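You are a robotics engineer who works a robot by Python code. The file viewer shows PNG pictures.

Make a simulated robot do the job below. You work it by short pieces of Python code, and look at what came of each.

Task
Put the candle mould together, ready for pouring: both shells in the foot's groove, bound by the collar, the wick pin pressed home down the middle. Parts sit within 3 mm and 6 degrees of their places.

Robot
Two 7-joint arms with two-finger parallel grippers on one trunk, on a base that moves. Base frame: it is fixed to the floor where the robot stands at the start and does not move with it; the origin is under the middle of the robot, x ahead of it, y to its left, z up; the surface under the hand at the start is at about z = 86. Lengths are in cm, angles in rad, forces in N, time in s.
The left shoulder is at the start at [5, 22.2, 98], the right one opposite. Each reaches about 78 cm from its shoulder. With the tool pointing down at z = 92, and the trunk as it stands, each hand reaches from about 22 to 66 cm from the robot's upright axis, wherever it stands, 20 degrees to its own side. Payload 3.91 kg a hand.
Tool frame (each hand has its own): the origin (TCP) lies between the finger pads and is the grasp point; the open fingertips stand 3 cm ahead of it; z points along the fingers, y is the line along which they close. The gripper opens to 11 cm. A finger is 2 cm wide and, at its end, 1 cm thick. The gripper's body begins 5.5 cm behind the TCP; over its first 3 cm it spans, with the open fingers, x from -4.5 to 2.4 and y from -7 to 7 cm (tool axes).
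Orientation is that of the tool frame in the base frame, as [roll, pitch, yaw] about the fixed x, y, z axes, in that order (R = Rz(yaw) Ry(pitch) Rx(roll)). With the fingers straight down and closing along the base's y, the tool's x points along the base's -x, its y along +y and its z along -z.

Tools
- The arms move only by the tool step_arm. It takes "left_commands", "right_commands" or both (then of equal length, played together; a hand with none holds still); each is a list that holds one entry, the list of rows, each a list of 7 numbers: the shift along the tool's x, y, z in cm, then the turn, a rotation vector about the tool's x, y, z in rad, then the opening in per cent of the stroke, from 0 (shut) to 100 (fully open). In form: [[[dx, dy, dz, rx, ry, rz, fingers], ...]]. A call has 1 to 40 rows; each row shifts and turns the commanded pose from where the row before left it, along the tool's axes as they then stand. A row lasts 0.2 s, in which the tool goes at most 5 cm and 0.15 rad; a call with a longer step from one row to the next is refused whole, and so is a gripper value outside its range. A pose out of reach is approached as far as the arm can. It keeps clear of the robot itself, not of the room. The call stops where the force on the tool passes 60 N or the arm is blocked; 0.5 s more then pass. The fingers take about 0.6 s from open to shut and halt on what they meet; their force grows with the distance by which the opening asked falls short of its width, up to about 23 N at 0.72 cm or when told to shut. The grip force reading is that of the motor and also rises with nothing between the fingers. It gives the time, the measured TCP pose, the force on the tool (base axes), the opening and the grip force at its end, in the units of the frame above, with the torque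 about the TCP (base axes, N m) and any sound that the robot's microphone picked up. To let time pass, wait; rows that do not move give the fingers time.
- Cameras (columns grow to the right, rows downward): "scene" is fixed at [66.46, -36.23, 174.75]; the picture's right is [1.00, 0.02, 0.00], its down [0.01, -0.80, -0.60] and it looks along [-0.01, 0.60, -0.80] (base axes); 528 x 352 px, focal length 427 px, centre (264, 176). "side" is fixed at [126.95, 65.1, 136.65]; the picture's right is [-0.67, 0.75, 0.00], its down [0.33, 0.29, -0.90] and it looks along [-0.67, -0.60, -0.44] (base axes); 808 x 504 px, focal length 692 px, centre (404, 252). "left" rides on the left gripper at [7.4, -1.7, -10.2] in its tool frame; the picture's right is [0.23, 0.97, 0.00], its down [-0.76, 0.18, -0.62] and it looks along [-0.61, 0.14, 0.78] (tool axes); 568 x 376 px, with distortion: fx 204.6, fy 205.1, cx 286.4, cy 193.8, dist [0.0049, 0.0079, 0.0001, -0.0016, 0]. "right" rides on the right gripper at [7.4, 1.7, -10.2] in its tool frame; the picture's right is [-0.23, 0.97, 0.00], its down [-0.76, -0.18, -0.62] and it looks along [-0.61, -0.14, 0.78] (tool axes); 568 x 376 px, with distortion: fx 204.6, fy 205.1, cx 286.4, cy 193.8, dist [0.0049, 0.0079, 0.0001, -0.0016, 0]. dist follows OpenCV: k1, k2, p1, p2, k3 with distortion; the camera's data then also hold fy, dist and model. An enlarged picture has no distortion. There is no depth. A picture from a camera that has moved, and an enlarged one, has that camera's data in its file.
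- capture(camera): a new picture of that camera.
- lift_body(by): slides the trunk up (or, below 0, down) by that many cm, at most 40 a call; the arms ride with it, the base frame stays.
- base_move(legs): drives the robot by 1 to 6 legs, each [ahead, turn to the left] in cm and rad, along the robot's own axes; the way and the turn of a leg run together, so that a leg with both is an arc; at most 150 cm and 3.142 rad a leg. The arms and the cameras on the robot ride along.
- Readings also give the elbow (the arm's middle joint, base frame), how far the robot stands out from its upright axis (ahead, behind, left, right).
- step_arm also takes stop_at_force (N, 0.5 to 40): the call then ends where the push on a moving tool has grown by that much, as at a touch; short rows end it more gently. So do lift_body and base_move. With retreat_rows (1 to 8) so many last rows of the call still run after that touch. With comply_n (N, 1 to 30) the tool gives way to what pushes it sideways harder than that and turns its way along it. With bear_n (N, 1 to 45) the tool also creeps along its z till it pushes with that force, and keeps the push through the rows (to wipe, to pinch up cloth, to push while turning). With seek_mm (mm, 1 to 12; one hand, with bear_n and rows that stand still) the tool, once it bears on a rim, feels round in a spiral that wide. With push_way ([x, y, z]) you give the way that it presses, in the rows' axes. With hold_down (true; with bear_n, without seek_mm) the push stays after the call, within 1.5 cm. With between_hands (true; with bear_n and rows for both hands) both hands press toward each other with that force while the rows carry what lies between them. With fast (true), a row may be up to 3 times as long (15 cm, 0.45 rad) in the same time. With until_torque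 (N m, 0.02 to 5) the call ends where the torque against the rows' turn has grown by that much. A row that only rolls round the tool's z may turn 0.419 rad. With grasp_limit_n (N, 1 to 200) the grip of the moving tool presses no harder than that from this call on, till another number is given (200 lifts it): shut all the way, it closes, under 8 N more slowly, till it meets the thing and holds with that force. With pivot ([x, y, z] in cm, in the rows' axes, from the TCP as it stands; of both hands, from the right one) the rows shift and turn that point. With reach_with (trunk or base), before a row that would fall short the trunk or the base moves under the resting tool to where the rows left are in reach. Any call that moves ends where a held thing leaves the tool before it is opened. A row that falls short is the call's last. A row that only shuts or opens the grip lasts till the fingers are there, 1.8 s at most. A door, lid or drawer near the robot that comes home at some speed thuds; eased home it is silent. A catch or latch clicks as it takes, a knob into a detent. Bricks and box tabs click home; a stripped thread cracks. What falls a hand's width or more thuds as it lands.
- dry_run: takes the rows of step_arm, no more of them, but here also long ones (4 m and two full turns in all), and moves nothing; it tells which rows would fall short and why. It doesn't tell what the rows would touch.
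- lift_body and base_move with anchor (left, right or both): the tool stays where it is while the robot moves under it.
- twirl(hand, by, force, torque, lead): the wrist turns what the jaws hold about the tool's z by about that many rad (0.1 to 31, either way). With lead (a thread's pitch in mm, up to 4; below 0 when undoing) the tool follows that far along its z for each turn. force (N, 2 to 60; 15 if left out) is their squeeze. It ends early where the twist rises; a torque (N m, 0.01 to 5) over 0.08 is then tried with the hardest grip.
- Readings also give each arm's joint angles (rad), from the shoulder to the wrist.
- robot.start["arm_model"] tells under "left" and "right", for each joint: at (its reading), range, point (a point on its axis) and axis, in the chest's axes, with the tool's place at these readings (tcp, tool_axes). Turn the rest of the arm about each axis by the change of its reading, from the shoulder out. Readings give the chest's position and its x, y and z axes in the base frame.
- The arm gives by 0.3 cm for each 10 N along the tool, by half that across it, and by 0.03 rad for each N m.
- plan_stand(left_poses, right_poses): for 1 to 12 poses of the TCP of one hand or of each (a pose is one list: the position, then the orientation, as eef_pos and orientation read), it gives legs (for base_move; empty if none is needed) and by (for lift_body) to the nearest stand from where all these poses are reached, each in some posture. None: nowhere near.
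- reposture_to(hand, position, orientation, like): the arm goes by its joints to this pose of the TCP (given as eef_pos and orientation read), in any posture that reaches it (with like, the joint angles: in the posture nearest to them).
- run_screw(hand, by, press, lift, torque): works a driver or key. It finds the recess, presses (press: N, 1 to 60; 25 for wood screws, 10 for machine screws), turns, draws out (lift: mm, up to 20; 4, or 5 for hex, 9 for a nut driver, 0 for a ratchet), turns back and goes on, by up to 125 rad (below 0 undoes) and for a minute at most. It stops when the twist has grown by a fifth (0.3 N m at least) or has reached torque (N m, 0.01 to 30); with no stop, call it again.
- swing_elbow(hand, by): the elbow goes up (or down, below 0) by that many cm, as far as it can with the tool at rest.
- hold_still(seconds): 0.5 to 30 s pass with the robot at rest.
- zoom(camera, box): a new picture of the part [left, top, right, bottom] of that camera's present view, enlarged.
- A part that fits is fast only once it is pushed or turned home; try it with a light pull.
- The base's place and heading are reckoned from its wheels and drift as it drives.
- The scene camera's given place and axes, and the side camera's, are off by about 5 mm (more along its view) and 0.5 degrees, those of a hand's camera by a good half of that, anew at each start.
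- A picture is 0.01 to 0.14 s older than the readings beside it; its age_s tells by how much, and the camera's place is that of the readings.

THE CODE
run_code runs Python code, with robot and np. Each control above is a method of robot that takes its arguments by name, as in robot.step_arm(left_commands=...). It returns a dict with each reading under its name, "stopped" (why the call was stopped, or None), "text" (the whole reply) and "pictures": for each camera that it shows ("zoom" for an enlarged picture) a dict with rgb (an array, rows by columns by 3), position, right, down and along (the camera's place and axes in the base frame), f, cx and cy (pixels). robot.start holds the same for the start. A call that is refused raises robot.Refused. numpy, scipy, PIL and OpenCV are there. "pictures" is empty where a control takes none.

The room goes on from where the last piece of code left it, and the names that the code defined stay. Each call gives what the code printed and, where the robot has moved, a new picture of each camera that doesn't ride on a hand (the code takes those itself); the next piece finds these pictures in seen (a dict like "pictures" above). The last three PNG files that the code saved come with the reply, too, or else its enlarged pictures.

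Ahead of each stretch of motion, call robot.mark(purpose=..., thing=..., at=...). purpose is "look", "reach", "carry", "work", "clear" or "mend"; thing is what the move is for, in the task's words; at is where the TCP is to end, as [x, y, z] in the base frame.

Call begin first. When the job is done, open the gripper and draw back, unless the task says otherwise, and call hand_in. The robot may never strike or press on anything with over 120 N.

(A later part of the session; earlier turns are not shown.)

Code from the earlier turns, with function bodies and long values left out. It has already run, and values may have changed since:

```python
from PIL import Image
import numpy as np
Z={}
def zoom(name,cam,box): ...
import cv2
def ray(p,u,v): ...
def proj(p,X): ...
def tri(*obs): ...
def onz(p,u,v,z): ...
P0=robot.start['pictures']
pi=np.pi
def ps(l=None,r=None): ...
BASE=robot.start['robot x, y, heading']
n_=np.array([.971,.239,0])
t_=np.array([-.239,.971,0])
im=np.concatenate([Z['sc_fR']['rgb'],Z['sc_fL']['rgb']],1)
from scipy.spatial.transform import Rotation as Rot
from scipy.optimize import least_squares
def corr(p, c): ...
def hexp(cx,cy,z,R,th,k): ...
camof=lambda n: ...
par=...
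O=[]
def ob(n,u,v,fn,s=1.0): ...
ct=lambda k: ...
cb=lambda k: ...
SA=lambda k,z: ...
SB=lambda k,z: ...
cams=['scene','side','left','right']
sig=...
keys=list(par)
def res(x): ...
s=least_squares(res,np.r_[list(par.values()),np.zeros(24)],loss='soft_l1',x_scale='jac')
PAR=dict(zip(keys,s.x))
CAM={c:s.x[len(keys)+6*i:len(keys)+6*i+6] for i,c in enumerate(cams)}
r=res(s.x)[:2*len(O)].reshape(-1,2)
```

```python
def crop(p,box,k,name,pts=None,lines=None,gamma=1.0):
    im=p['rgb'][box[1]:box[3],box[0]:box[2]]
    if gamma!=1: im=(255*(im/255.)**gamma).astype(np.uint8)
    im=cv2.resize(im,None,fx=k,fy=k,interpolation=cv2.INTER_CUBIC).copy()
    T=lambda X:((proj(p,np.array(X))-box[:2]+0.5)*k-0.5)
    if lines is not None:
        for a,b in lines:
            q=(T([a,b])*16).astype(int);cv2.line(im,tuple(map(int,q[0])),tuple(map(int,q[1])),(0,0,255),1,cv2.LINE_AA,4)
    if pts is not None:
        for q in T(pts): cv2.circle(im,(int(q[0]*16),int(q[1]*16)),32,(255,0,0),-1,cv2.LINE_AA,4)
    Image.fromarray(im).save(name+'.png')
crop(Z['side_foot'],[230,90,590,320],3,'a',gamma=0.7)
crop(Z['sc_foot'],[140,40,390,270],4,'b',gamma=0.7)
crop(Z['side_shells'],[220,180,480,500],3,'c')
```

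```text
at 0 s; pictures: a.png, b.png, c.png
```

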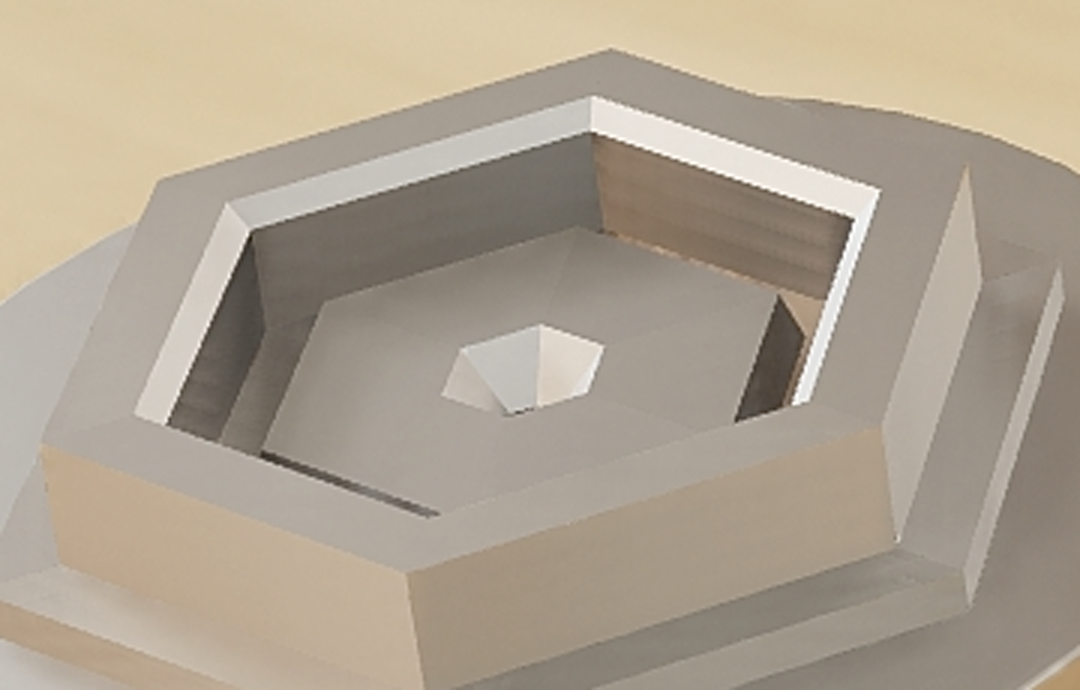

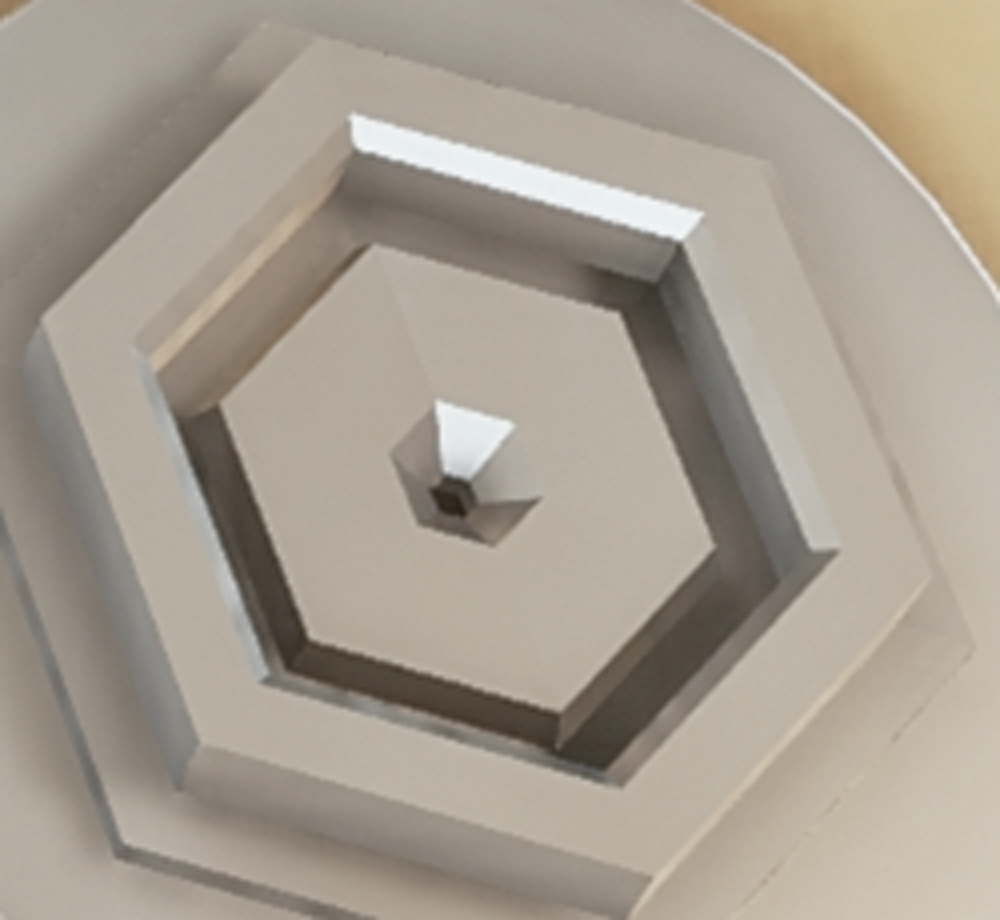

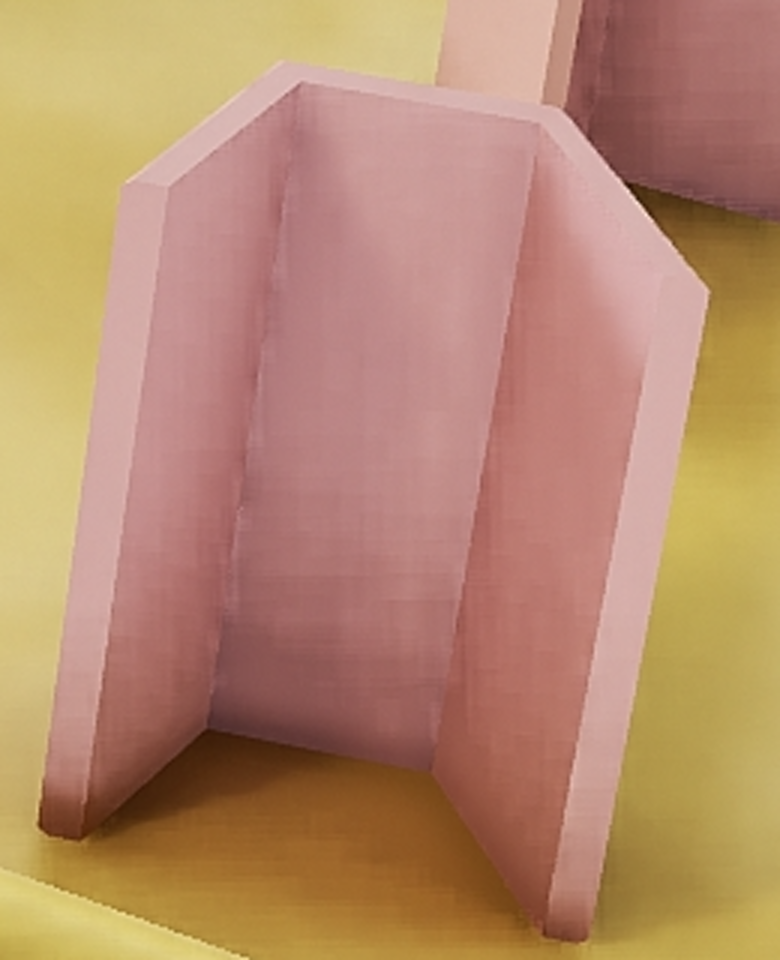

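```python
ZC={n:corr(Z[n],CAM[camof(n)]) for n in Z}
un=lambda box,k,u,v:((u+.5)/k-.5+box[0],(v+.5)/k-.5+box[1])
def radial(p,uv,c,th):
    # point on the vertical plane through c at angle th
    o,d=ray(p,*uv);nn=np.array([-np.sin(th),np.cos(th),0]);X=o+d*((np.r_[c,0]-o)@nn)/(d@nn)
    return np.linalg.norm(X[:2]-c),X[2]
fc=np.array([PAR['fx'],PAR['fy']])
sA=lambda u,v:(ZC['side_foot'],*un([230,90],3,u,v)); sB=lambda u,v:(ZC['sc_foot'],*un([140,40],4,u,v))
def rz(X): return np.round([np.linalg.norm(X[:2]-fc),X[2]],3)
print('chamfer bottom k3',rz(tri(sA(853,220),sB(155,375))[0]),'k5',rz(tri(sA(250,231),sB(606,770))[0]))
print('chamfer top k3',rz(tri(sA(881,190),sB(134,348))[0]),'k5',rz(tri(sA(226,204),sB(622,787))[0]))
print('plateau k3',rz(tri(sA(778,294),sB(220,403))[0]),'k5',rz(tri(sA(325,303),sB(560,713))[0]))
print('plateau bottom k3',radial(ZC['side_foot'],sA(805,337)[1:],fc,PAR['fth']+pi))
print('floor k5',radial(ZC['side_foot'],sA(266,330)[1:],fc,PAR['fth']+5*pi/3))
print('floor k0',radial(ZC['sc_foot'],sB(780,581)[1:],fc,PAR['fth']),'ch',radial(ZC['sc_foot'],sB(812,550)[1:],fc,PAR['fth']))
print('outer wall bottom k3',radial(ZC['side_foot'],sA(982,283)[1:],fc,PAR['fth']+pi))
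print('funnel',rz(tri(sA(604,345),sB(390,455))[0]),radial(ZC['sc_foot'],sB(476,505)[1:],fc,PAR['fth']))
bc=np.array([PAR['bx'],PAR['by']])
for uv in [(124,183),(168,186),(281,60),(303,82),(558,106),(540,122),(710,289),(663,276)]:
    X=onz(ZC['side_shells'],*un([220,180],3,*uv),PAR['sz']);d=X[:2]-bc;print(np.linalg.norm(d),np.degrees(np.arctan2(d[1],d[0])-PAR['bth']))
# pin
pc=np.array([PAR['px'],PAR['py']])
p=ZC['side_collar']
dd=np.r_[pc,97]-p['position'];th=np.arctan2(dd[1],dd[0])+pi/2
for uv in [(199,45),(173,50),(226,50),(173,100),(226,100),(195,150),(204,150),(197,272),(158,390),(235,390)]: print('pin',uv,radial(p,uv,pc,th))
```

```text
chamfer bottom k3 [ 2.866 88.188] k5 [ 2.891 88.255]
chamfer top k3 [ 3.111 88.445] k5 [ 3.117 88.458]
plateau k3 [ 2.177 87.752] k5 [ 2.181 87.741]
plateau bottom k3 (np.float64(2.3462803744586775), np.float64(87.24096136385779))
floor k5 (np.float64(2.9301667982442994), np.float64(87.24215233099042))
floor k0 (np.float64(2.8270732265417085), np.float64(87.42668384852595)) ch (np.float64(2.9139862885560186), np.float64(88.24305606715069))
outer wall bottom k3 (np.float64(3.9033515865632054), np.float64(87.23400899064201))
funnel [ 0.675 87.754] (np.float64(0.19634764979323432), np.float64(87.21747500094878))
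2.8673068802947164 -0.43899257063495073
2.4349545355160678 -2.3127979186768592
2.864990864683526 -59.977148845680716
2.4811511556962933 -61.235368935427836
2.8549977850452772 241.40101310610316
2.4925702075913243 241.4419403361447
2.861651504828621 179.85250197153988
2.41283451141698 181.53792537090146
pin (199, 45) (np.float64(0.015873163634300427), np.float64(98.35650260585808))
pin (173, 50) (np.float64(0.7799946118766724), np.float64(98.17309059154813))
pin (226, 50) (np.float64(0.7817295394009968), np.float64(98.2042835799609))
pin (173, 100) (np.float64(0.7636501407358199), np.float64(96.47358123000633))
pin (226, 100) (np.float64(0.8129313125691641), np.float64(96.50653021791925))
pin (195, 150) (np.float64(0.08594032173800979), np.float64(94.75580454232136))
pin (204, 150) (np.float64(0.1843524102666658), np.float64(94.76170838817876))
pin (197, 272) (np.float64(0.03347137749415761), np.float64(90.38937929494136))
pin (158, 390) (np.float64(1.135160842735391), np.float64(85.92763390425395))
pin (235, 390) (np.float64(1.289360031258432), np.float64(85.99221342333672))
at 0 s; pictures: none, as the robot has not moved
```

```python
for uv in [(316,90),(148,193)]:
    X=onz(ZC['r_under'],*uv,0);print(X,X@n_,X@t_)
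for uv in [(0,335),(283,163),(567,5)]:
    X=onz(ZC['r_under'],*uv,86);print('edge',X,X@n_,X@t_)
def Rdown(phi):  # tool x points along azimuth phi, fingers down
    x=np.array([np.cos(phi),np.sin(phi),0]);z=np.array([0,0,-1.]);return np.stack([x,np.cross(z,x),z],1)
def Rof(o): return Rot.from_euler('xyz',o).as_matrix()
def rows_from(p,R,poses):
    rows=[]
    for q,S,g in poses:
        rows.append([float(v) for v in np.r_[R.T@(np.array(q)-p),Rot.from_matrix(R.T@S).as_rotvec(),g]]);p=np.array(q,float);R=S
    return rows
def drive(b,legs):
    x,y,h=b
    for a,t in legs:
        if abs(t)<1e-6: x+=a*np.cos(h);y+=a*np.sin(h)
        else: x+=a/t*(np.sin(h+t)-np.sin(h)); y+=-a/t*(np.cos(h+t)-np.cos(h))
        h+=t
    return np.array([x,y,h])
Rz=lambda a:Rot.from_rotvec([0,0,a]).as_matrix()
AM=robot.start['arm_model']
def fk(hand,q,full=False):
    m=AM[hand];R=np.eye(3);t=np.zeros(3);pts=[];axs=[]
    for i in range(7):
        a=np.array(m['axis'][i]);a/=np.linalg.norm(a);c=np.array(m['point'][i])
        pts.append(R@c+t);axs.append(R@a)
        Ri=Rot.from_rotvec(a*(q[i]-m['at'][i])).as_matrix()
        t=t+R@(c-Ri@c);R=R@Ri
    p=R@np.array(m['tcp'])+t;T=R@np.array(m['tool_axes']).T
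    return (p,T,pts,axs) if full else (p,T)
for e in [0.035,0.1,0.2,0.3,0.5,0.7,0.9]:
    q=np.array(AM['right']['at']);q[3]=e;pts=fk('right',q,True)[2];print(e,np.linalg.norm(pts[5]-pts[1]))
ap=2.295
gB=np.r_[bc+ap*np.array([np.sin(PAR['bth']),-np.cos(PAR['bth'])]),95]
ac=np.array([PAR['ax'],PAR['ay']]);gA=np.r_[ac+ap*np.array([np.sin(PAR['ath']),-np.cos(PAR['ath'])]),95]
print(gA,gB)
def info(b,lift=20):
    sh=np.r_[b[:2],98+lift]+Rz(b[2])@[5,-22.2,0]
    out={}
    for k,X in dict(B=gB,A=gA,F=np.r_[fc,96],Fhi=np.r_[fc,111],C=[66.6,29.4,90]).items():
        d=np.array(X)+[0,0,19]-sh;out[k]=(round(float(np.linalg.norm(d)),1),round(float(np.degrees(np.arctan2(d[1],d[0])-b[2]+pi/2))))
    print(b,'n,t',round(b[:2]@n_[:2],1),round(b[:2]@t_[:2],1),out)
for legs in [[[15.2,1.815]],[[14.2,1.7]],[[13.4,1.6]],[[14.2,1.7],[-15,0]],[[14.2,1.8],[-16,-0.1],[0,-0.35]],[[6,0],[6,1.7]]]:
    info(drive(BASE,legs))
```

```text
[40.11  12.712 -0.   ] 41.98512130054091 2.756907682504481
[ 51.226 -32.186   0.   ] 42.047600847629525 -43.4956466147743
edge [ 47.271 -28.994  86.   ] 38.970934414857375 -39.45077804118716
edge [39.09  1.1  86.  ] 38.2192422236362 -8.274444082547648
edge [34.482 20.916 86.   ] 38.480500554655364 12.06834327072425
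0.035 58.61895586401375
0.1 58.684342234662275
0.2 58.66393860826067
0.3 58.496944132532306
0.5 57.72521920948992
0.7 56.376884642523
0.9 54.465424511371474
[66.826 41.272 95.   ] [76.53 44.08 95.  ]
[ 8.387 10.645  1.812] n,t 10.7 8.3 {'B': (53.3, 12), 'A': (43.4, 14), 'F': (64.4, -35), 'Fhi': (65.4, -35), 'C': (39.8, -1)}
[8.542 9.674 1.697] n,t 10.6 7.4 {'B': (53.8, 23), 'A': (44.1, 26), 'F': (62.2, -26), 'Fhi': (63.2, -26), 'C': (39.6, 11)}
[8.627 8.864 1.597] n,t 10.5 6.5 {'B': (54.7, 31), 'A': (45.2, 35), 'F': (60.6, -17), 'Fhi': (61.7, -17), 'C': (39.9, 21)}
[10.43  -5.206  1.697] n,t 8.9 -7.5 {'B': (61.2, 36), 'A': (52.4, 41), 'F': (57.3, -12), 'Fhi': (58.5, -12), 'C': (44.8, 30)}
[10.745 -5.818  1.347] n,t 9.0 -8.2 {'B': (66.0, 62), 'A': (57.9, 68), 'F': (55.6, 17), 'Fhi': (56.8, 17), 'C': (49.2, 60)}
[9.742 4.226 1.697] n,t 10.5 1.8 {'B': (55.7, 28), 'A': (46.3, 32), 'F': (59.5, -21), 'Fhi': (60.6, -21), 'C': (40.5, 19)}
at 0 s; pictures: none, as the robot has not moved
```

```python
def as_now(X,R,b,lift,bnow):
    Q=Rz(bnow[2]-b[2]);return Q@(np.array(X)-np.r_[b[:2],lift])+np.r_[bnow[:2],0],Q@R
p0=np.array(robot.start['right_eef_pos']);R0=Rof(robot.start['right_orientation'])
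d2r=np.radians
def test(b1,b2,lift,phiF):
    seq=[]
    def add(X,phi,b): seq.append((*as_now(X,Rdown(d2r(phi)),b,lift,BASE),30))
    off=lambda phi:ap*np.array([np.sin(d2r(phi)),-np.cos(d2r(phi))])
    add(gB+[0,0,8],-64,b1);add(gB,-64,b1);add(gB+[0,0,8],-64,b1)
    add(np.r_[fc+off(phiF),103],phiF,b2);add(np.r_[fc+off(phiF),95.7],phiF,b2);add(np.r_[fc+off(phiF),103],phiF,b2)
    add(gA+[0,0,8],-13.4,b2);add(gA,-13.4,b2);add(gA+[0,0,12],-13.4,b2)
    add(np.r_[fc-off(phiF),107],phiF+90,b2);add(np.r_[fc-off(phiF),107],phiF+180,b2);add(np.r_[fc-off(phiF),95.7],phiF+180,b2)
    r=robot.dry_run(right_commands=[rows_from(p0,R0,seq)])
    print(r)
b1=drive(BASE,[[15.2,1.815]])
for l2 in [[[-16,0],[0,-.25]],[[-22,0]],[[-13,0],[0,-.5]]]:
    b2=drive(b1,l2);info(b2);test(b1,b2,20,-135.6)
```

```text
[12.209 -4.892  1.562] n,t 10.7 -7.7 {'B': (61.1, 47), 'A': (52.7, 52), 'F': (54.6, -2), 'Fhi': (55.8, -2), 'C': (44.5, 43)}
{'stopped': None, 'text': 'right hand would fall short: row 1, 2, 3, 4, 5, 6, 7, 8, 9, 10, 11, 12 (row 1: joint 1, 6 at its end (1 is at the shoulder); short by 43.5 cm and 0.122 rad; another posture of the arm reaches the last pose; with reach_with the robot looks for a place from which the rows are in reach)', 'right hand would fall short': 'row 1, 2, 3, 4, 5, 6, 7, 8, 9, 10, 11, 12 (row 1: joint 1, 6 at its end (1 is at the shoulder); short by 43.5 cm and 0.122 rad; another posture of the arm reaches the last pose; with reach_with the robot looks for a place from which the rows are in reach)', 'pictures': {}}
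[ 13.643 -10.718   1.812] n,t 10.7 -13.7 {'B': (61.8, 33), 'A': (53.3, 38), 'F': (55.0, -15), 'Fhi': (56.2, -15), 'C': (45.2, 29)}
{'stopped': None, 'text': 'right hand would fall short: row 1, 2, 3, 4, 5, 6, 7, 8, 9, 10, 11, 12 (row 1: joint 1, 6 at its end (1 is at the shoulder); short by 43.5 cm and 0.122 rad; another posture of the arm reaches the last pose; with reach_with the robot looks for a place from which the rows are in reach)', 'right hand would fall short': 'row 1, 2, 3, 4, 5, 6, 7, 8, 9, 10, 11, 12 (row 1: joint 1, 6 at its end (1 is at the shoulder); short by 43.5 cm and 0.122 rad; another posture of the arm reaches the last pose; with reach_with the robot looks for a place from which the rows are in reach)', 'pictures': {}}
[11.493 -1.979  1.312] n,t 10.7 -4.7 {'B': (63.3, 63), 'A': (55.0, 68), 'F': (54.7, 16), 'Fhi': (56.0, 16), 'C': (46.6, 60)}
{'stopped': None, 'text': 'right hand would fall short: row 1, 2, 3, 4, 5, 6, 7, 8, 9, 10, 11, 12 (row 1: joint 1, 6 at its end (1 is at the shoulder); short by 43.5 cm and 0.122 rad; another posture of the arm reaches the last pose; with reach_with the robot looks for a place from which the rows are in reach)', 'right hand would fall short': 'row 1, 2, 3, 4, 5, 6, 7, 8, 9, 10, 11, 12 (row 1: joint 1, 6 at its end (1 is at the shoulder); short by 43.5 cm and 0.122 rad; another posture of the arm reaches the last pose; with reach_with the robot looks for a place from which the rows are in reach)', 'pictures': {}}
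at 0 s; pictures: scene, side
```

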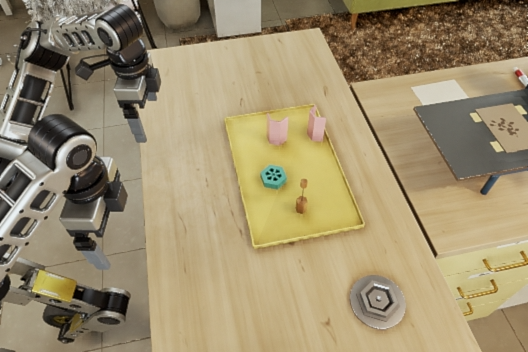

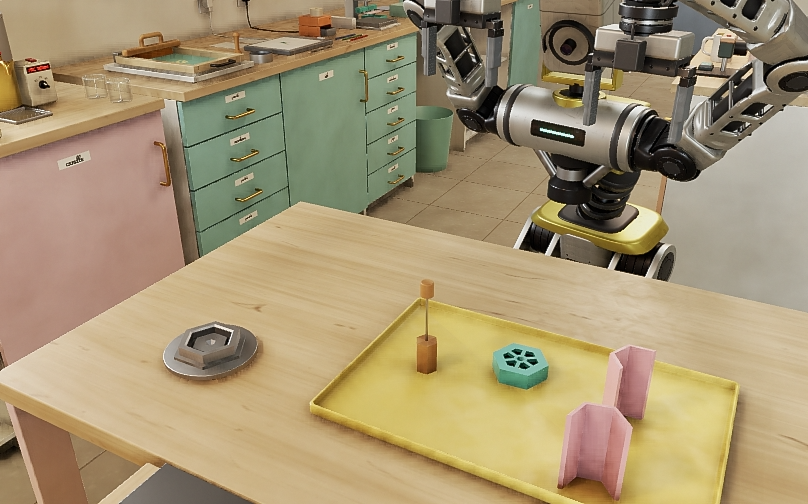

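```python
def ik(hand,p,R,q0,w=0.02):
    rg=np.array(AM[hand]['range']);mid=rg.mean(1);half=(rg[:,1]-rg[:,0])/2
    q0=np.clip(q0,rg[:,0]+1e-3,rg[:,1]-1e-3)
    def f(q):
        a,T=fk(hand,q);return np.r_[a-p,30*Rot.from_matrix(T@R.T).as_rotvec(),0.1*(q-q0),w*((q-mid)/half)**3]
    s=least_squares(f,q0,bounds=(rg[:,0],rg[:,1]),max_nfev=40);return s.x,np.linalg.norm(s.fun[:6])
def polar(pa,pb,sh,fa,fb,n):
    a=np.array(pa)[:2]-sh;b=np.array(pb)[:2]-sh
    ra,rb=np.linalg.norm(a),np.linalg.norm(b);ta=np.arctan2(a[1],a[0]);dt=(np.arctan2(b[1],b[0])-ta+pi)%(2*pi)-pi
    out=[]
    for s in np.linspace(0,1,n+1)[1:]:
        r=ra+(rb-ra)*s;t=ta+dt*s
        out.append((np.r_[sh+r*np.array([np.cos(t),np.sin(t)]),pa[2]+(pb[2]-pa[2])*s],fa+(fb-fa)*s))
    return out
def test(b1,b2,lift,phB,phF,phA,phF2,show=True):
    key=[]
    def add(X,phi,b,n=1): key.append((as_now(X,np.eye(3),b,lift,BASE)[0],d2r(phi)+BASE[2]-b[2],n))
    add(gB+[0,0,8],phB,b1,6);add(gB,phB,b1)
    add(np.r_[fc,103],phF,b2,3);add(np.r_[fc,95.7],phF,b2)
    add(gA+[0,0,8],phA,b2,4);add(gA,phA,b2)
    add(np.r_[fc,107],phF2,b2,4);add(np.r_[fc,95.7],phF2,b2)
    seq=[];p,f=p0,pi;idx=[]
    for X,ph,n in key:
        seq+=polar(p,X,np.array([5.2,-21.9]),f,ph,n);p,f=X,ph;idx.append(len(seq)-1)
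    r=robot.dry_run(right_commands=[rows_from(p0,R0,[(X,Rdown(f),30) for X,f in seq])])
    print(r['text'])
    if show:
        q=np.array(AM['right']['at'])
        for i,(X,f) in enumerate(seq):
            q,e=ik('right',X-[0,0,98],Rdown(f),q)
            if i in idx: print(i+1,q,round(e,2),'elbow',fk('right',q,True)[2][3])
b2=drive(b1,[[-16,0],[0,-.25]])
test(b1,b2,20,116,104.4,166.6,284.4)
test(b1,b2,20,116,224.4,166.6,44.4)
test(b1,b2,20,296,164.4,166.6,164.4)
```

```text
right hand would fall short: row 19, 20, 21 (row 19: joint 7 at its end (1 is at the shoulder); short by 12.6 cm and 0.489 rad; another posture of the arm reaches the last pose; with reach_with the robot looks for a place from which the rows are in reach)
6 [ 2.463  1.865 -1.817  1.02  -2.127  1.947 -1.131] 0.0 elbow [  1.118 -51.253  -5.597]
7 [ 2.502  1.96  -2.033  1.02  -2.066  1.752 -1.114] 0.0 elbow [ -0.031 -50.43   -8.259]
10 [ 2.155  1.995 -1.393  0.912 -2.235  1.949 -1.495] 0.0 elbow [ -3.923 -50.144  -5.474]
11 [ 2.275  2.081 -1.636  0.916 -2.186  1.788 -1.479] 0.0 elbow [ -4.658 -49.162  -8.377]
15 [ 1.975  1.134 -2.081  1.053 -1.356  1.533 -1.471] 0.0 elbow [ 18.396 -48.452   4.663]
16 [ 1.793  1.132 -2.097  1.053 -1.323  1.339 -1.476] 0.0 elbow [ 19.068 -48.427   2.146]
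20 [-0.263  2.129 -1.726  0.871 -2.733 -1.309 -2.029] 0.0 elbow [  8.366 -48.501  13.686]
21 [-0.324  1.954 -1.586  0.916 -2.754 -1.073 -2.026] 0.0 elbow [  7.924 -50.558   8.815]
right hand would fall short: row 10, 11, 12 (row 10: joint 7 at its end (1 is at the shoulder); short by 3.0 cm and 0.401 rad; another posture of the arm reaches the last pose; with reach_with the robot looks for a place from which the rows are in reach)
6 [ 2.463  1.865 -1.817  1.02  -2.127  1.947 -1.131] 0.0 elbow [  1.118 -51.253  -5.597]
7 [ 2.502  1.96  -2.033  1.02  -2.066  1.752 -1.114] 0.0 elbow [ -0.031 -50.43   -8.259]
10 [ 1.381  2.206 -1.448  1.38  -1.571  1.523 -3.002] 8.24 elbow [-10.728 -47.344   3.273]
11 [ 1.413  2.178 -1.686  1.371 -1.571  1.311 -3.002] 7.81 elbow [-10.208 -47.779   2.183]
15 [ 1.605  1.166 -1.472  1.053 -1.624  1.691 -1.458] 0.0 elbow [ 18.52  -48.793   0.659]
16 [ 1.438  1.167 -1.51   1.053 -1.586  1.491 -1.458] 0.0 elbow [ 18.416 -48.8    -1.677]
20 [ 1.465  2.019 -1.221  0.872 -1.701  1.795 -0.364] 0.0 elbow [ -6.08  -49.844   1.861]
21 [ 1.706  2.054 -1.701  0.917 -1.615  1.525 -0.342] 0.0 elbow [ -6.92  -49.49   -1.889]
right hand would fall short: row 4, 5, 6, 7, 8, 9 (row 4: joint 6, 7 at its end (1 is at the shoulder); short by 15.1 cm and 0.052 rad; another posture of the arm reaches the last pose; with reach_with the robot looks for a place from which the rows are in reach)
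6 [-0.628  2.244 -1.304  1.02  -2.693 -1.173 -1.784] 0.0 elbow [ 15.438 -46.677  13.499]
7 [-0.763  2.124 -1.13   1.02  -2.701 -1.017 -1.781] 0.0 elbow [ 15.359 -48.483   9.606]
10 [-0.722  2.05  -1.732  0.911 -2.249 -1.345 -0.118] 0.0 elbow [ 12.675 -49.527   9.207]
11 [-0.797  1.957 -1.515  0.915 -2.318 -1.178 -0.098] 0.0 elbow [ 11.779 -50.529   6.478]
15 [-1.095  2.566 -0.499  0.69  -2.862 -1.353  1.004] 4.17 elbow [ 27.525 -39.226   9.631]
16 [-1.142  2.566 -0.433  0.914 -2.862 -1.058  0.968] 2.84 elbow [ 28.035 -39.127   8.539]
20 [-0.207  2.133 -1.708  0.87  -2.806 -1.298  0.096] 0.0 elbow [  7.642 -48.452  13.936]
21 [-0.26   1.954 -1.596  0.915 -2.816 -1.065  0.094] 0.0 elbow [  7.337 -50.559   8.987]
at 0 s; pictures: scene, side
```

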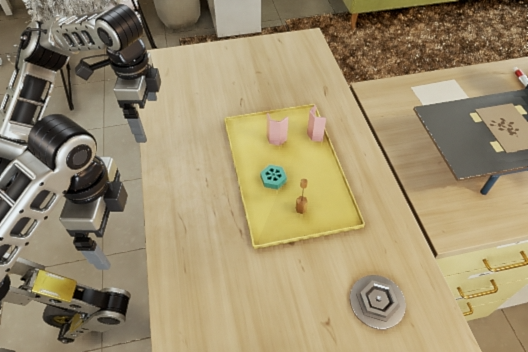

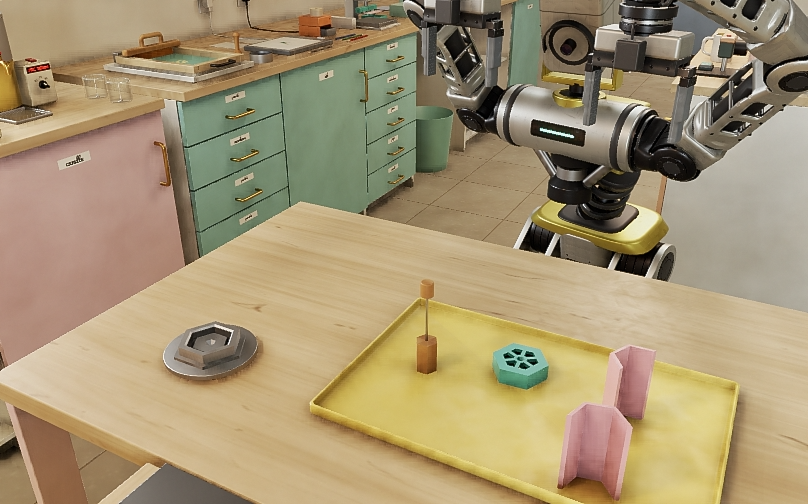

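```python
def test2(keys_,lift):
    seq=[];p,f=p0,pi
    for X,phi,b,n in keys_:
        X=as_now(X,np.eye(3),b,lift,BASE)[0];ph=d2r(phi)+BASE[2]-b[2]
        seq+=polar(p,X,np.array([5.2,-21.9]),f,ph,n);p,f=X,ph
    print(len(seq),robot.dry_run(right_commands=[rows_from(p0,R0,[(X,Rdown(f),30) for X,f in seq])])['text'])
oB=ap*np.array([np.cos(d2r(134.4)),np.sin(d2r(134.4))])
for l2 in [[[-17,0],[0,-.25]],[[-23,0]],[[-14,0],[0,-.5]]]:
    b2=drive(b1,l2);info(b2,22)
    test2([(gB+[0,0,8],116,b1,6),(gB,116,b1,1),(gB+[0,0,8],116,b1,1),(np.r_[fc+oB,101],44.4,b2,3),(np.r_[fc+oB,95.7],44.4,b2,1),(np.r_[fc+oB,102],44.4,b2,1),(gA+[0,0,8],-13.4,b2,3),(gA,-13.4,b2,1),(np.r_[fc-1.5*oB,107],44.4,b2,3),(np.r_[fc-oB,95.7],44.4,b2,1)],22)
    test2([(gB+[0,0,8],116,b1,6),(np.r_[fc-oB,103],44.4,b2,3),([66.6,29.4,100],48.7,b2,2),([66.6,29.4,89.7],48.7,b2,1),(np.r_[fc,103],44.4,b2,2),([73.4,20.3,99],44.4,b2,1),([73.4,20.3,112],44.4,b2,1),(np.r_[fc,113],44.4,b2,1),(np.r_[fc,99],44.4,b2,1)],22)
```

```text
[12.448 -5.863  1.562] n,t 10.7 -8.7 {'B': (61.8, 48), 'A': (53.5, 53), 'F': (54.4, -1), 'Fhi': (55.1, -1), 'C': (45.5, 44)}
21 every row is in reach
18 every row is in reach
[ 13.881 -11.689   1.812] n,t 10.7 -14.7 {'B': (62.5, 33), 'A': (54.1, 39), 'F': (54.9, -14), 'Fhi': (55.6, -14), 'C': (46.1, 30)}
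21 every row is in reach
18 every row is in reach
[11.732 -2.95   1.312] n,t 10.7 -5.7 {'B': (64.0, 64), 'A': (55.8, 69), 'F': (54.7, 17), 'Fhi': (55.4, 17), 'C': (47.5, 61)}
21 every row is in reach
18 every row is in reach
at 0 s; pictures: scene, side
```

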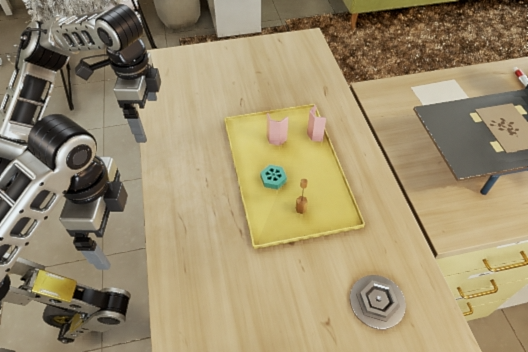

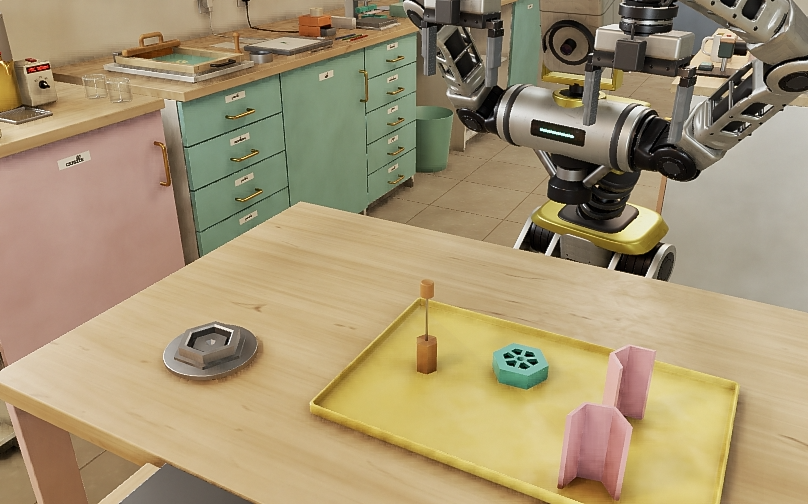

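```python
import io,contextlib
def qzoom(name,cam,box):
    p=robot.zoom(camera=cam,box=[int(round(b)) for b in box])['pictures']['zoom'];Z[name]=p;return p
qzoom('side_A','side',[560,338,700,426]);qzoom('side_B','side',[515,398,685,504]);qzoom('side_C','side',[453,324,588,408]);qzoom('side_P','side',[343,274,511,379]);qzoom('side_F','side',[143,308,278,392])
robot.mark(purpose='reach',thing='far shell',at=[76.5,44.1,103])
r=robot.lift_body(by=22);print(r['text'])
r=robot.base_move(legs=[[15.0,1.815]]);print(r['text'])
LAST=r
```

```text
clock: 3.1
left_eef_pos: [40.04, 26.99, 134.71]
left_orientation: [3.141, 0.0, -3.139]
left_force: [-0.4, 0.1, -0.4]
left_moment: [0.0, 0.0, -0.01]
left_opening: 11.01
left_finger_force: 0.0
left_joint angles: [2.613, 0.696, -2.037, 1.316, 2.258, -2.011, 0.592]
left_elbow: [17.71, 40.07, 140.43]
right_eef_pos: [40.38, -1.64, 137.45]
right_orientation: [-3.141, 0.0, -3.141]
right_force: [-1.3, -0.6, 0.4]
right_moment: [0.0, 0.0, -0.02]
right_opening: 11.01
right_finger_force: 0.0
right_joint angles: [2.464, 0.037, -1.777, 0.874, -0.752, 2.007, -2.21]
right_elbow: [23.88, -21.24, 142.96]
trunk travel left (down, up): [-44.2, 4.1]
robot x, y, heading: [0.23, 0.27, -0.003]
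stands out: [45.1, 29.3, 47.1, 29.3]
chest position: [0.01, -0.03, 120.08]
chest axes: [[1.0, 0.0, -0.0002], [0.0, 1.0, -0.0001], [0.0002, 0.0001, 1.0]]
clock: 8.2
left_eef_pos: [-29.38, 40.95, 134.75]
left_orientation: [3.142, -0.002, -1.286]
left_force: [-0.2, -0.5, 0.3]
left_moment: [0.0, 0.02, 0.02]
left_opening: 11.01
left_finger_force: 0.0
left_joint angles: [2.611, 0.696, -2.033, 1.316, 2.258, -2.011, 0.592]
left_elbow: [-35.71, 16.15, 140.43]
right_eef_pos: [-1.97, 49.31, 137.46]
right_orientation: [-3.141, 0.0, -1.288]
right_force: [0.4, -0.7, 0.1]
right_moment: [0.0, -0.01, 0.02]
right_opening: 11.01
right_finger_force: 0.0
right_joint angles: [2.464, 0.035, -1.775, 0.871, -0.752, 2.009, -2.211]
right_elbow: [21.25, 39.28, 143.14]
trunk travel left (down, up): [-44.2, 4.0]
robot x, y, heading: [7.54, 10.2, 1.85]
stands out: [45.1, 29.3, 47.1, 29.3]
chest position: [7.58, 10.07, 120.01]
chest axes: [[-0.2798, 0.9601, 0.0001], [-0.9601, -0.2798, -0.0001], [-0.0001, -0.0001, 1.0]]
at 8 s; pictures: scene, side, 062_zoom.png, 063_zoom.png, 064_zoom.png
```

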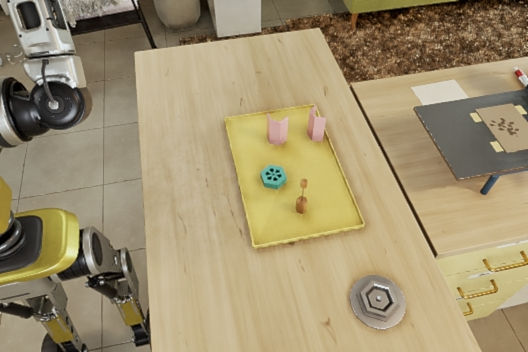

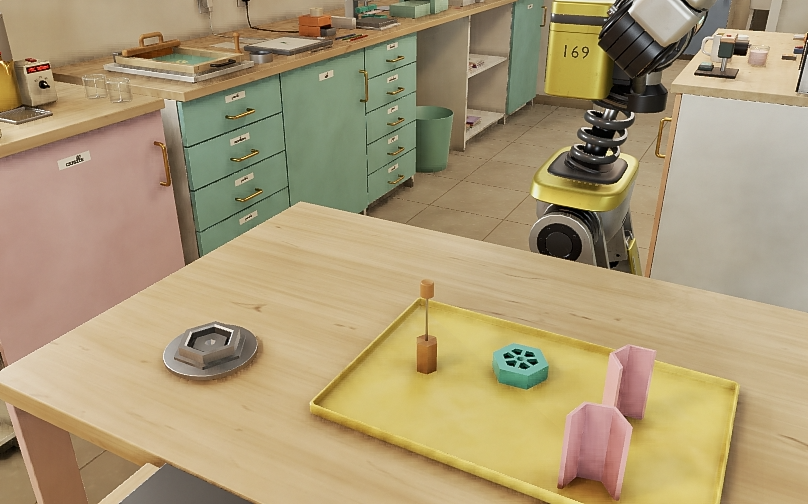

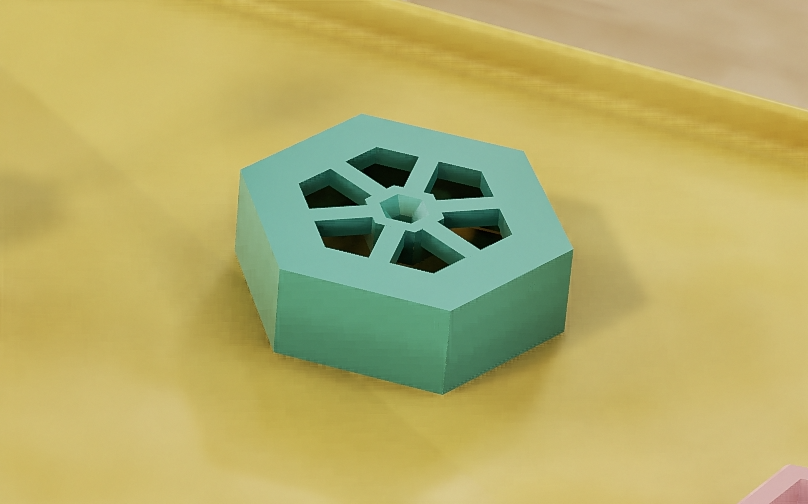

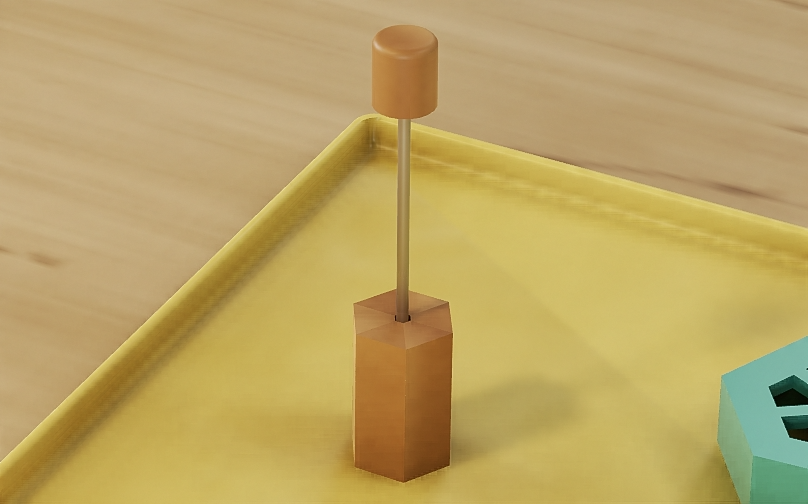

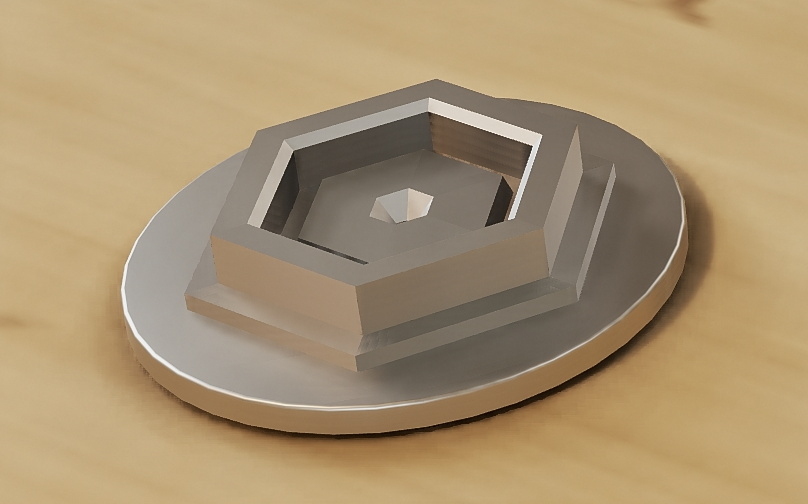

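```python
def cur(r=None):
    r=r or LAST
    return np.array(r['right_eef_pos'],float),Rof(r['right_orientation'])
def phi_of(R): return np.arctan2(R[1,0],R[0,0])
def ease(n,a=0.25):
    t=(np.arange(n)+.5)/n;v=np.minimum(1,np.minimum(t,1-t)/a+0.1);s=np.cumsum(v);return s/s[-1]
def shoulder(r=None):
    r=r or LAST
    return np.array(r['chest position'])+np.array(r['chest axes']).T@[5,-22.22,0]
def brief(r):
    p,R=cur(r)
    print('stopped',r['stopped'],'| t',r['clock'],'pos',p,'ori',r['right_orientation'],'phi',round(np.degrees(phi_of(R)),2),'F',r['right_force'],'M',r['right_moment'],'open',r['right_opening'],r['right_finger_force'],'q',r['right_joint angles'],'chest',r['chest position'])
    known=set(robot.start.keys())
    for k in r:
        if k not in known: print('  ',k,r[k])
def run(poses,start=None,check=True,**kw):
    global LAST,CMD
    p,R=start if start is not None else cur()
    rows=rows_from(p,R,poses)
    if check:
        t=robot.dry_run(right_commands=[rows])['text']
        if 'every row' not in t: print(t);return None
    r=robot.step_arm(right_commands=[rows],**kw);LAST=r;CMD=(np.array(poses[-1][0],float),poses[-1][1]);brief(r)
    print('aim',CMD[0],round(np.degrees(phi_of(CMD[1])),2))
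    return r
p,R=cur();f0=phi_of(R)%(2*pi);f1=PAR['bth']+pi
goal=np.r_[gB[:2],102.0]
path=[(p,f0)]+polar(p,goal,shoulder()[:2],f0,f1,200)
poses=[]
for s in ease(28):
    X,f=path[int(round(s*200))];poses.append((X,Rdown(f),100+(27-100)*s))
rows=np.array(rows_from(p,R,poses));print(np.linalg.norm(rows[:,:3],axis=1).max(),np.linalg.norm(rows[:,3:6],axis=1).max())
robot.mark(purpose='reach',thing='far shell',at=list(map(float,goal)))
r=run(poses)
```

```text
4.844394800875442 0.13363701078802628
stopped None | t 14.3 pos [ 76.48  44.02 101.81] ori [3.141, 0.001, 2.023] phi 115.91 F [0.7, 0.5, -0.4] M [0.02, 0.02, -0.01] open 2.89 0.0 q [2.405, 1.908, -1.803, 0.946, -2.128, 1.859, -1.182] chest [7.57, 10.1, 120.05]
   right joints allow a turn about the tool's z of [4.363, -1.745]
aim [ 76.53  44.08 102.  ] 116.05
at 14 s; pictures: scene, side
```

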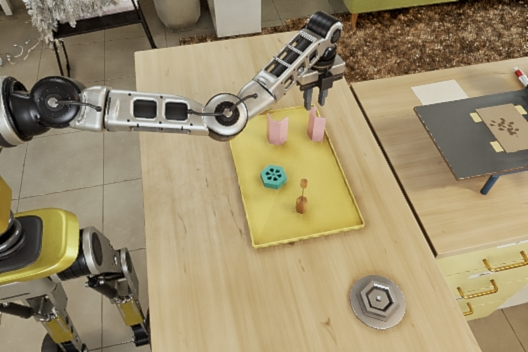

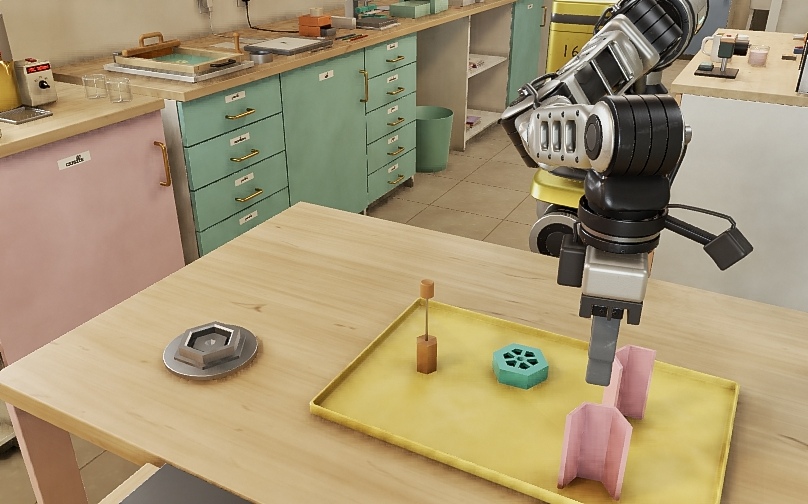

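```python
SIZE={'scene':(528,352),'side':(808,504),'right':(568,376)}
POSE={}
def cap(name,cam):
    p=robot.capture(camera=cam)['pictures'][cam];Z[name]=p;POSE[name]=(cur(),LAST['right_opening']);return p
def zat(name,cam,X,k=6):
    full=robot.capture(camera=cam)['pictures'][cam] if cam=='right' else P0[cam]
    u,v=proj(corr(full,CAM[cam]),np.array(X,float))[0];W,H=SIZE[cam];w,h=W/k,H/k
    l=np.clip(u-w/2,0,W-w);t=np.clip(v-h/2,0,H-h)
    POSE[name]=(cur(),LAST['right_opening'])
    return qzoom(name,cam,[l,t,l+w,t+h])
def save(name,out=None,k=1):
    im=Z[name]['rgb']
    if k!=1: im=cv2.resize(im,None,fx=k,fy=k,interpolation=cv2.INTER_CUBIC)
    Image.fromarray(im).save((out or name)+'.png')
cap('r_1full','right')
zat('r_1','right',np.r_[gB[:2]+[1,.5],94],3.2);zat('side_1','side',np.r_[gB[:2],98],6);zat('sc_1','scene',np.r_[gB[:2],97],6)
zat('r_1C','right',[66.6,29.4,88],6);zat('r_1A','right',[67.3,42.5,91],2.2)
save('r_1',k=2);save('side_1');save('sc_1',k=2)
```

```text
at 14 s; pictures: r_1.png, side_1.png, sc_1.png
```

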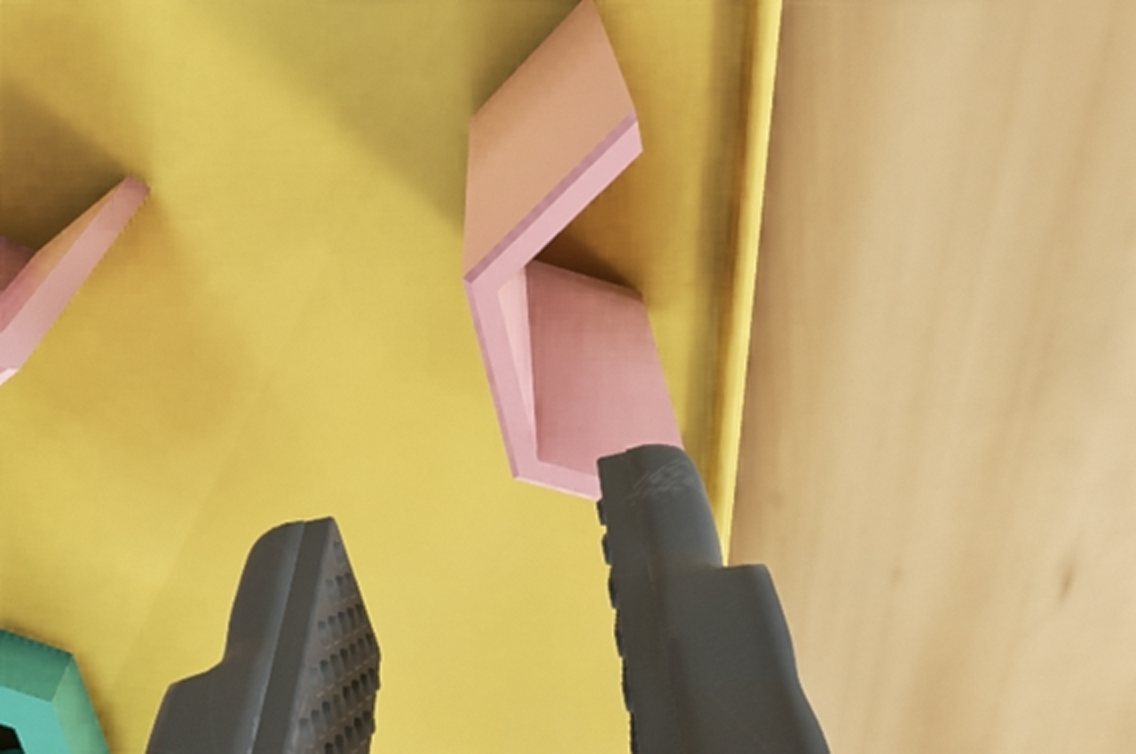

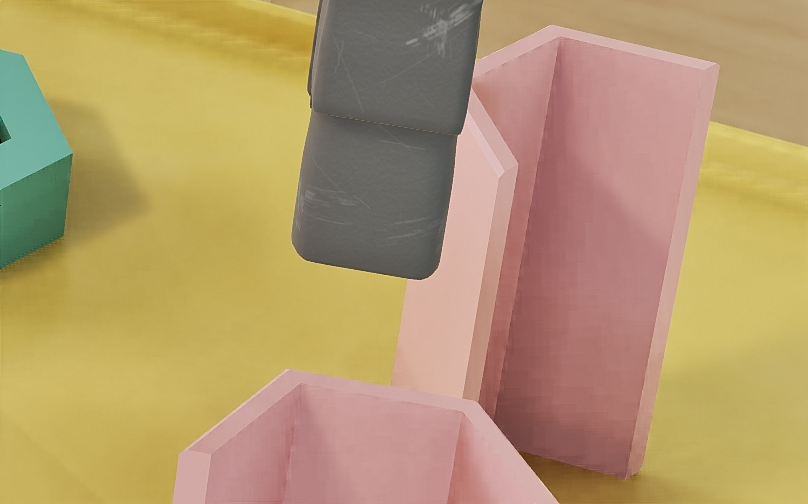

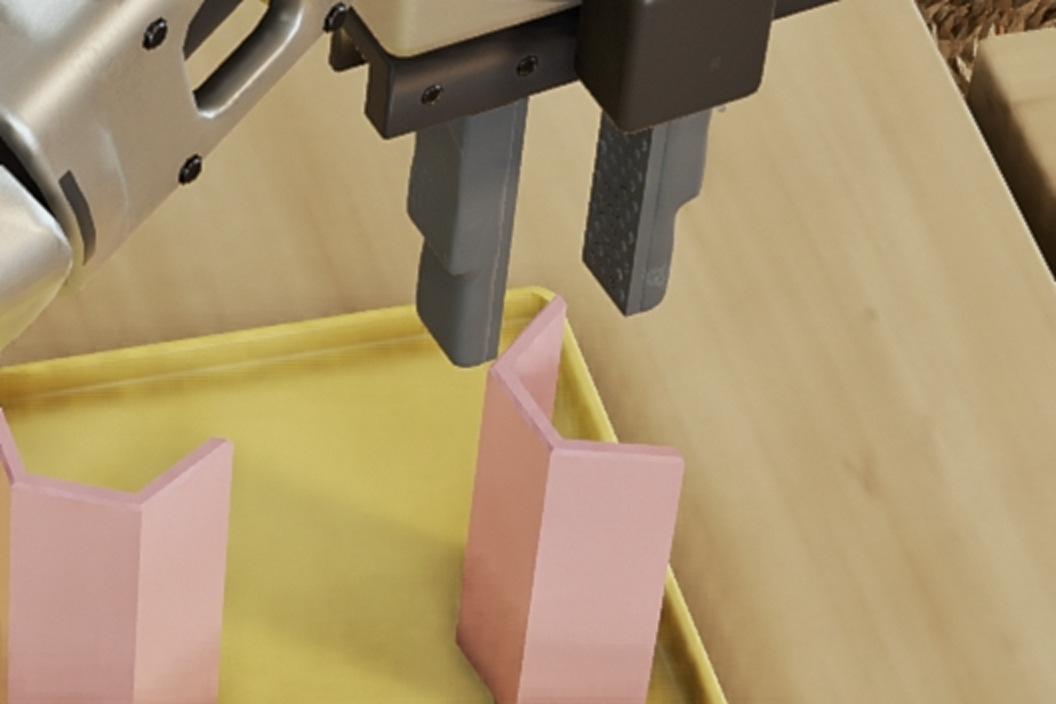

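```python
save('r_1C',k=2);save('r_1A',k=2);save('r_1full',k=2)
```

```text
at 14 s; pictures: r_1C.png, r_1A.png, r_1full.png
```

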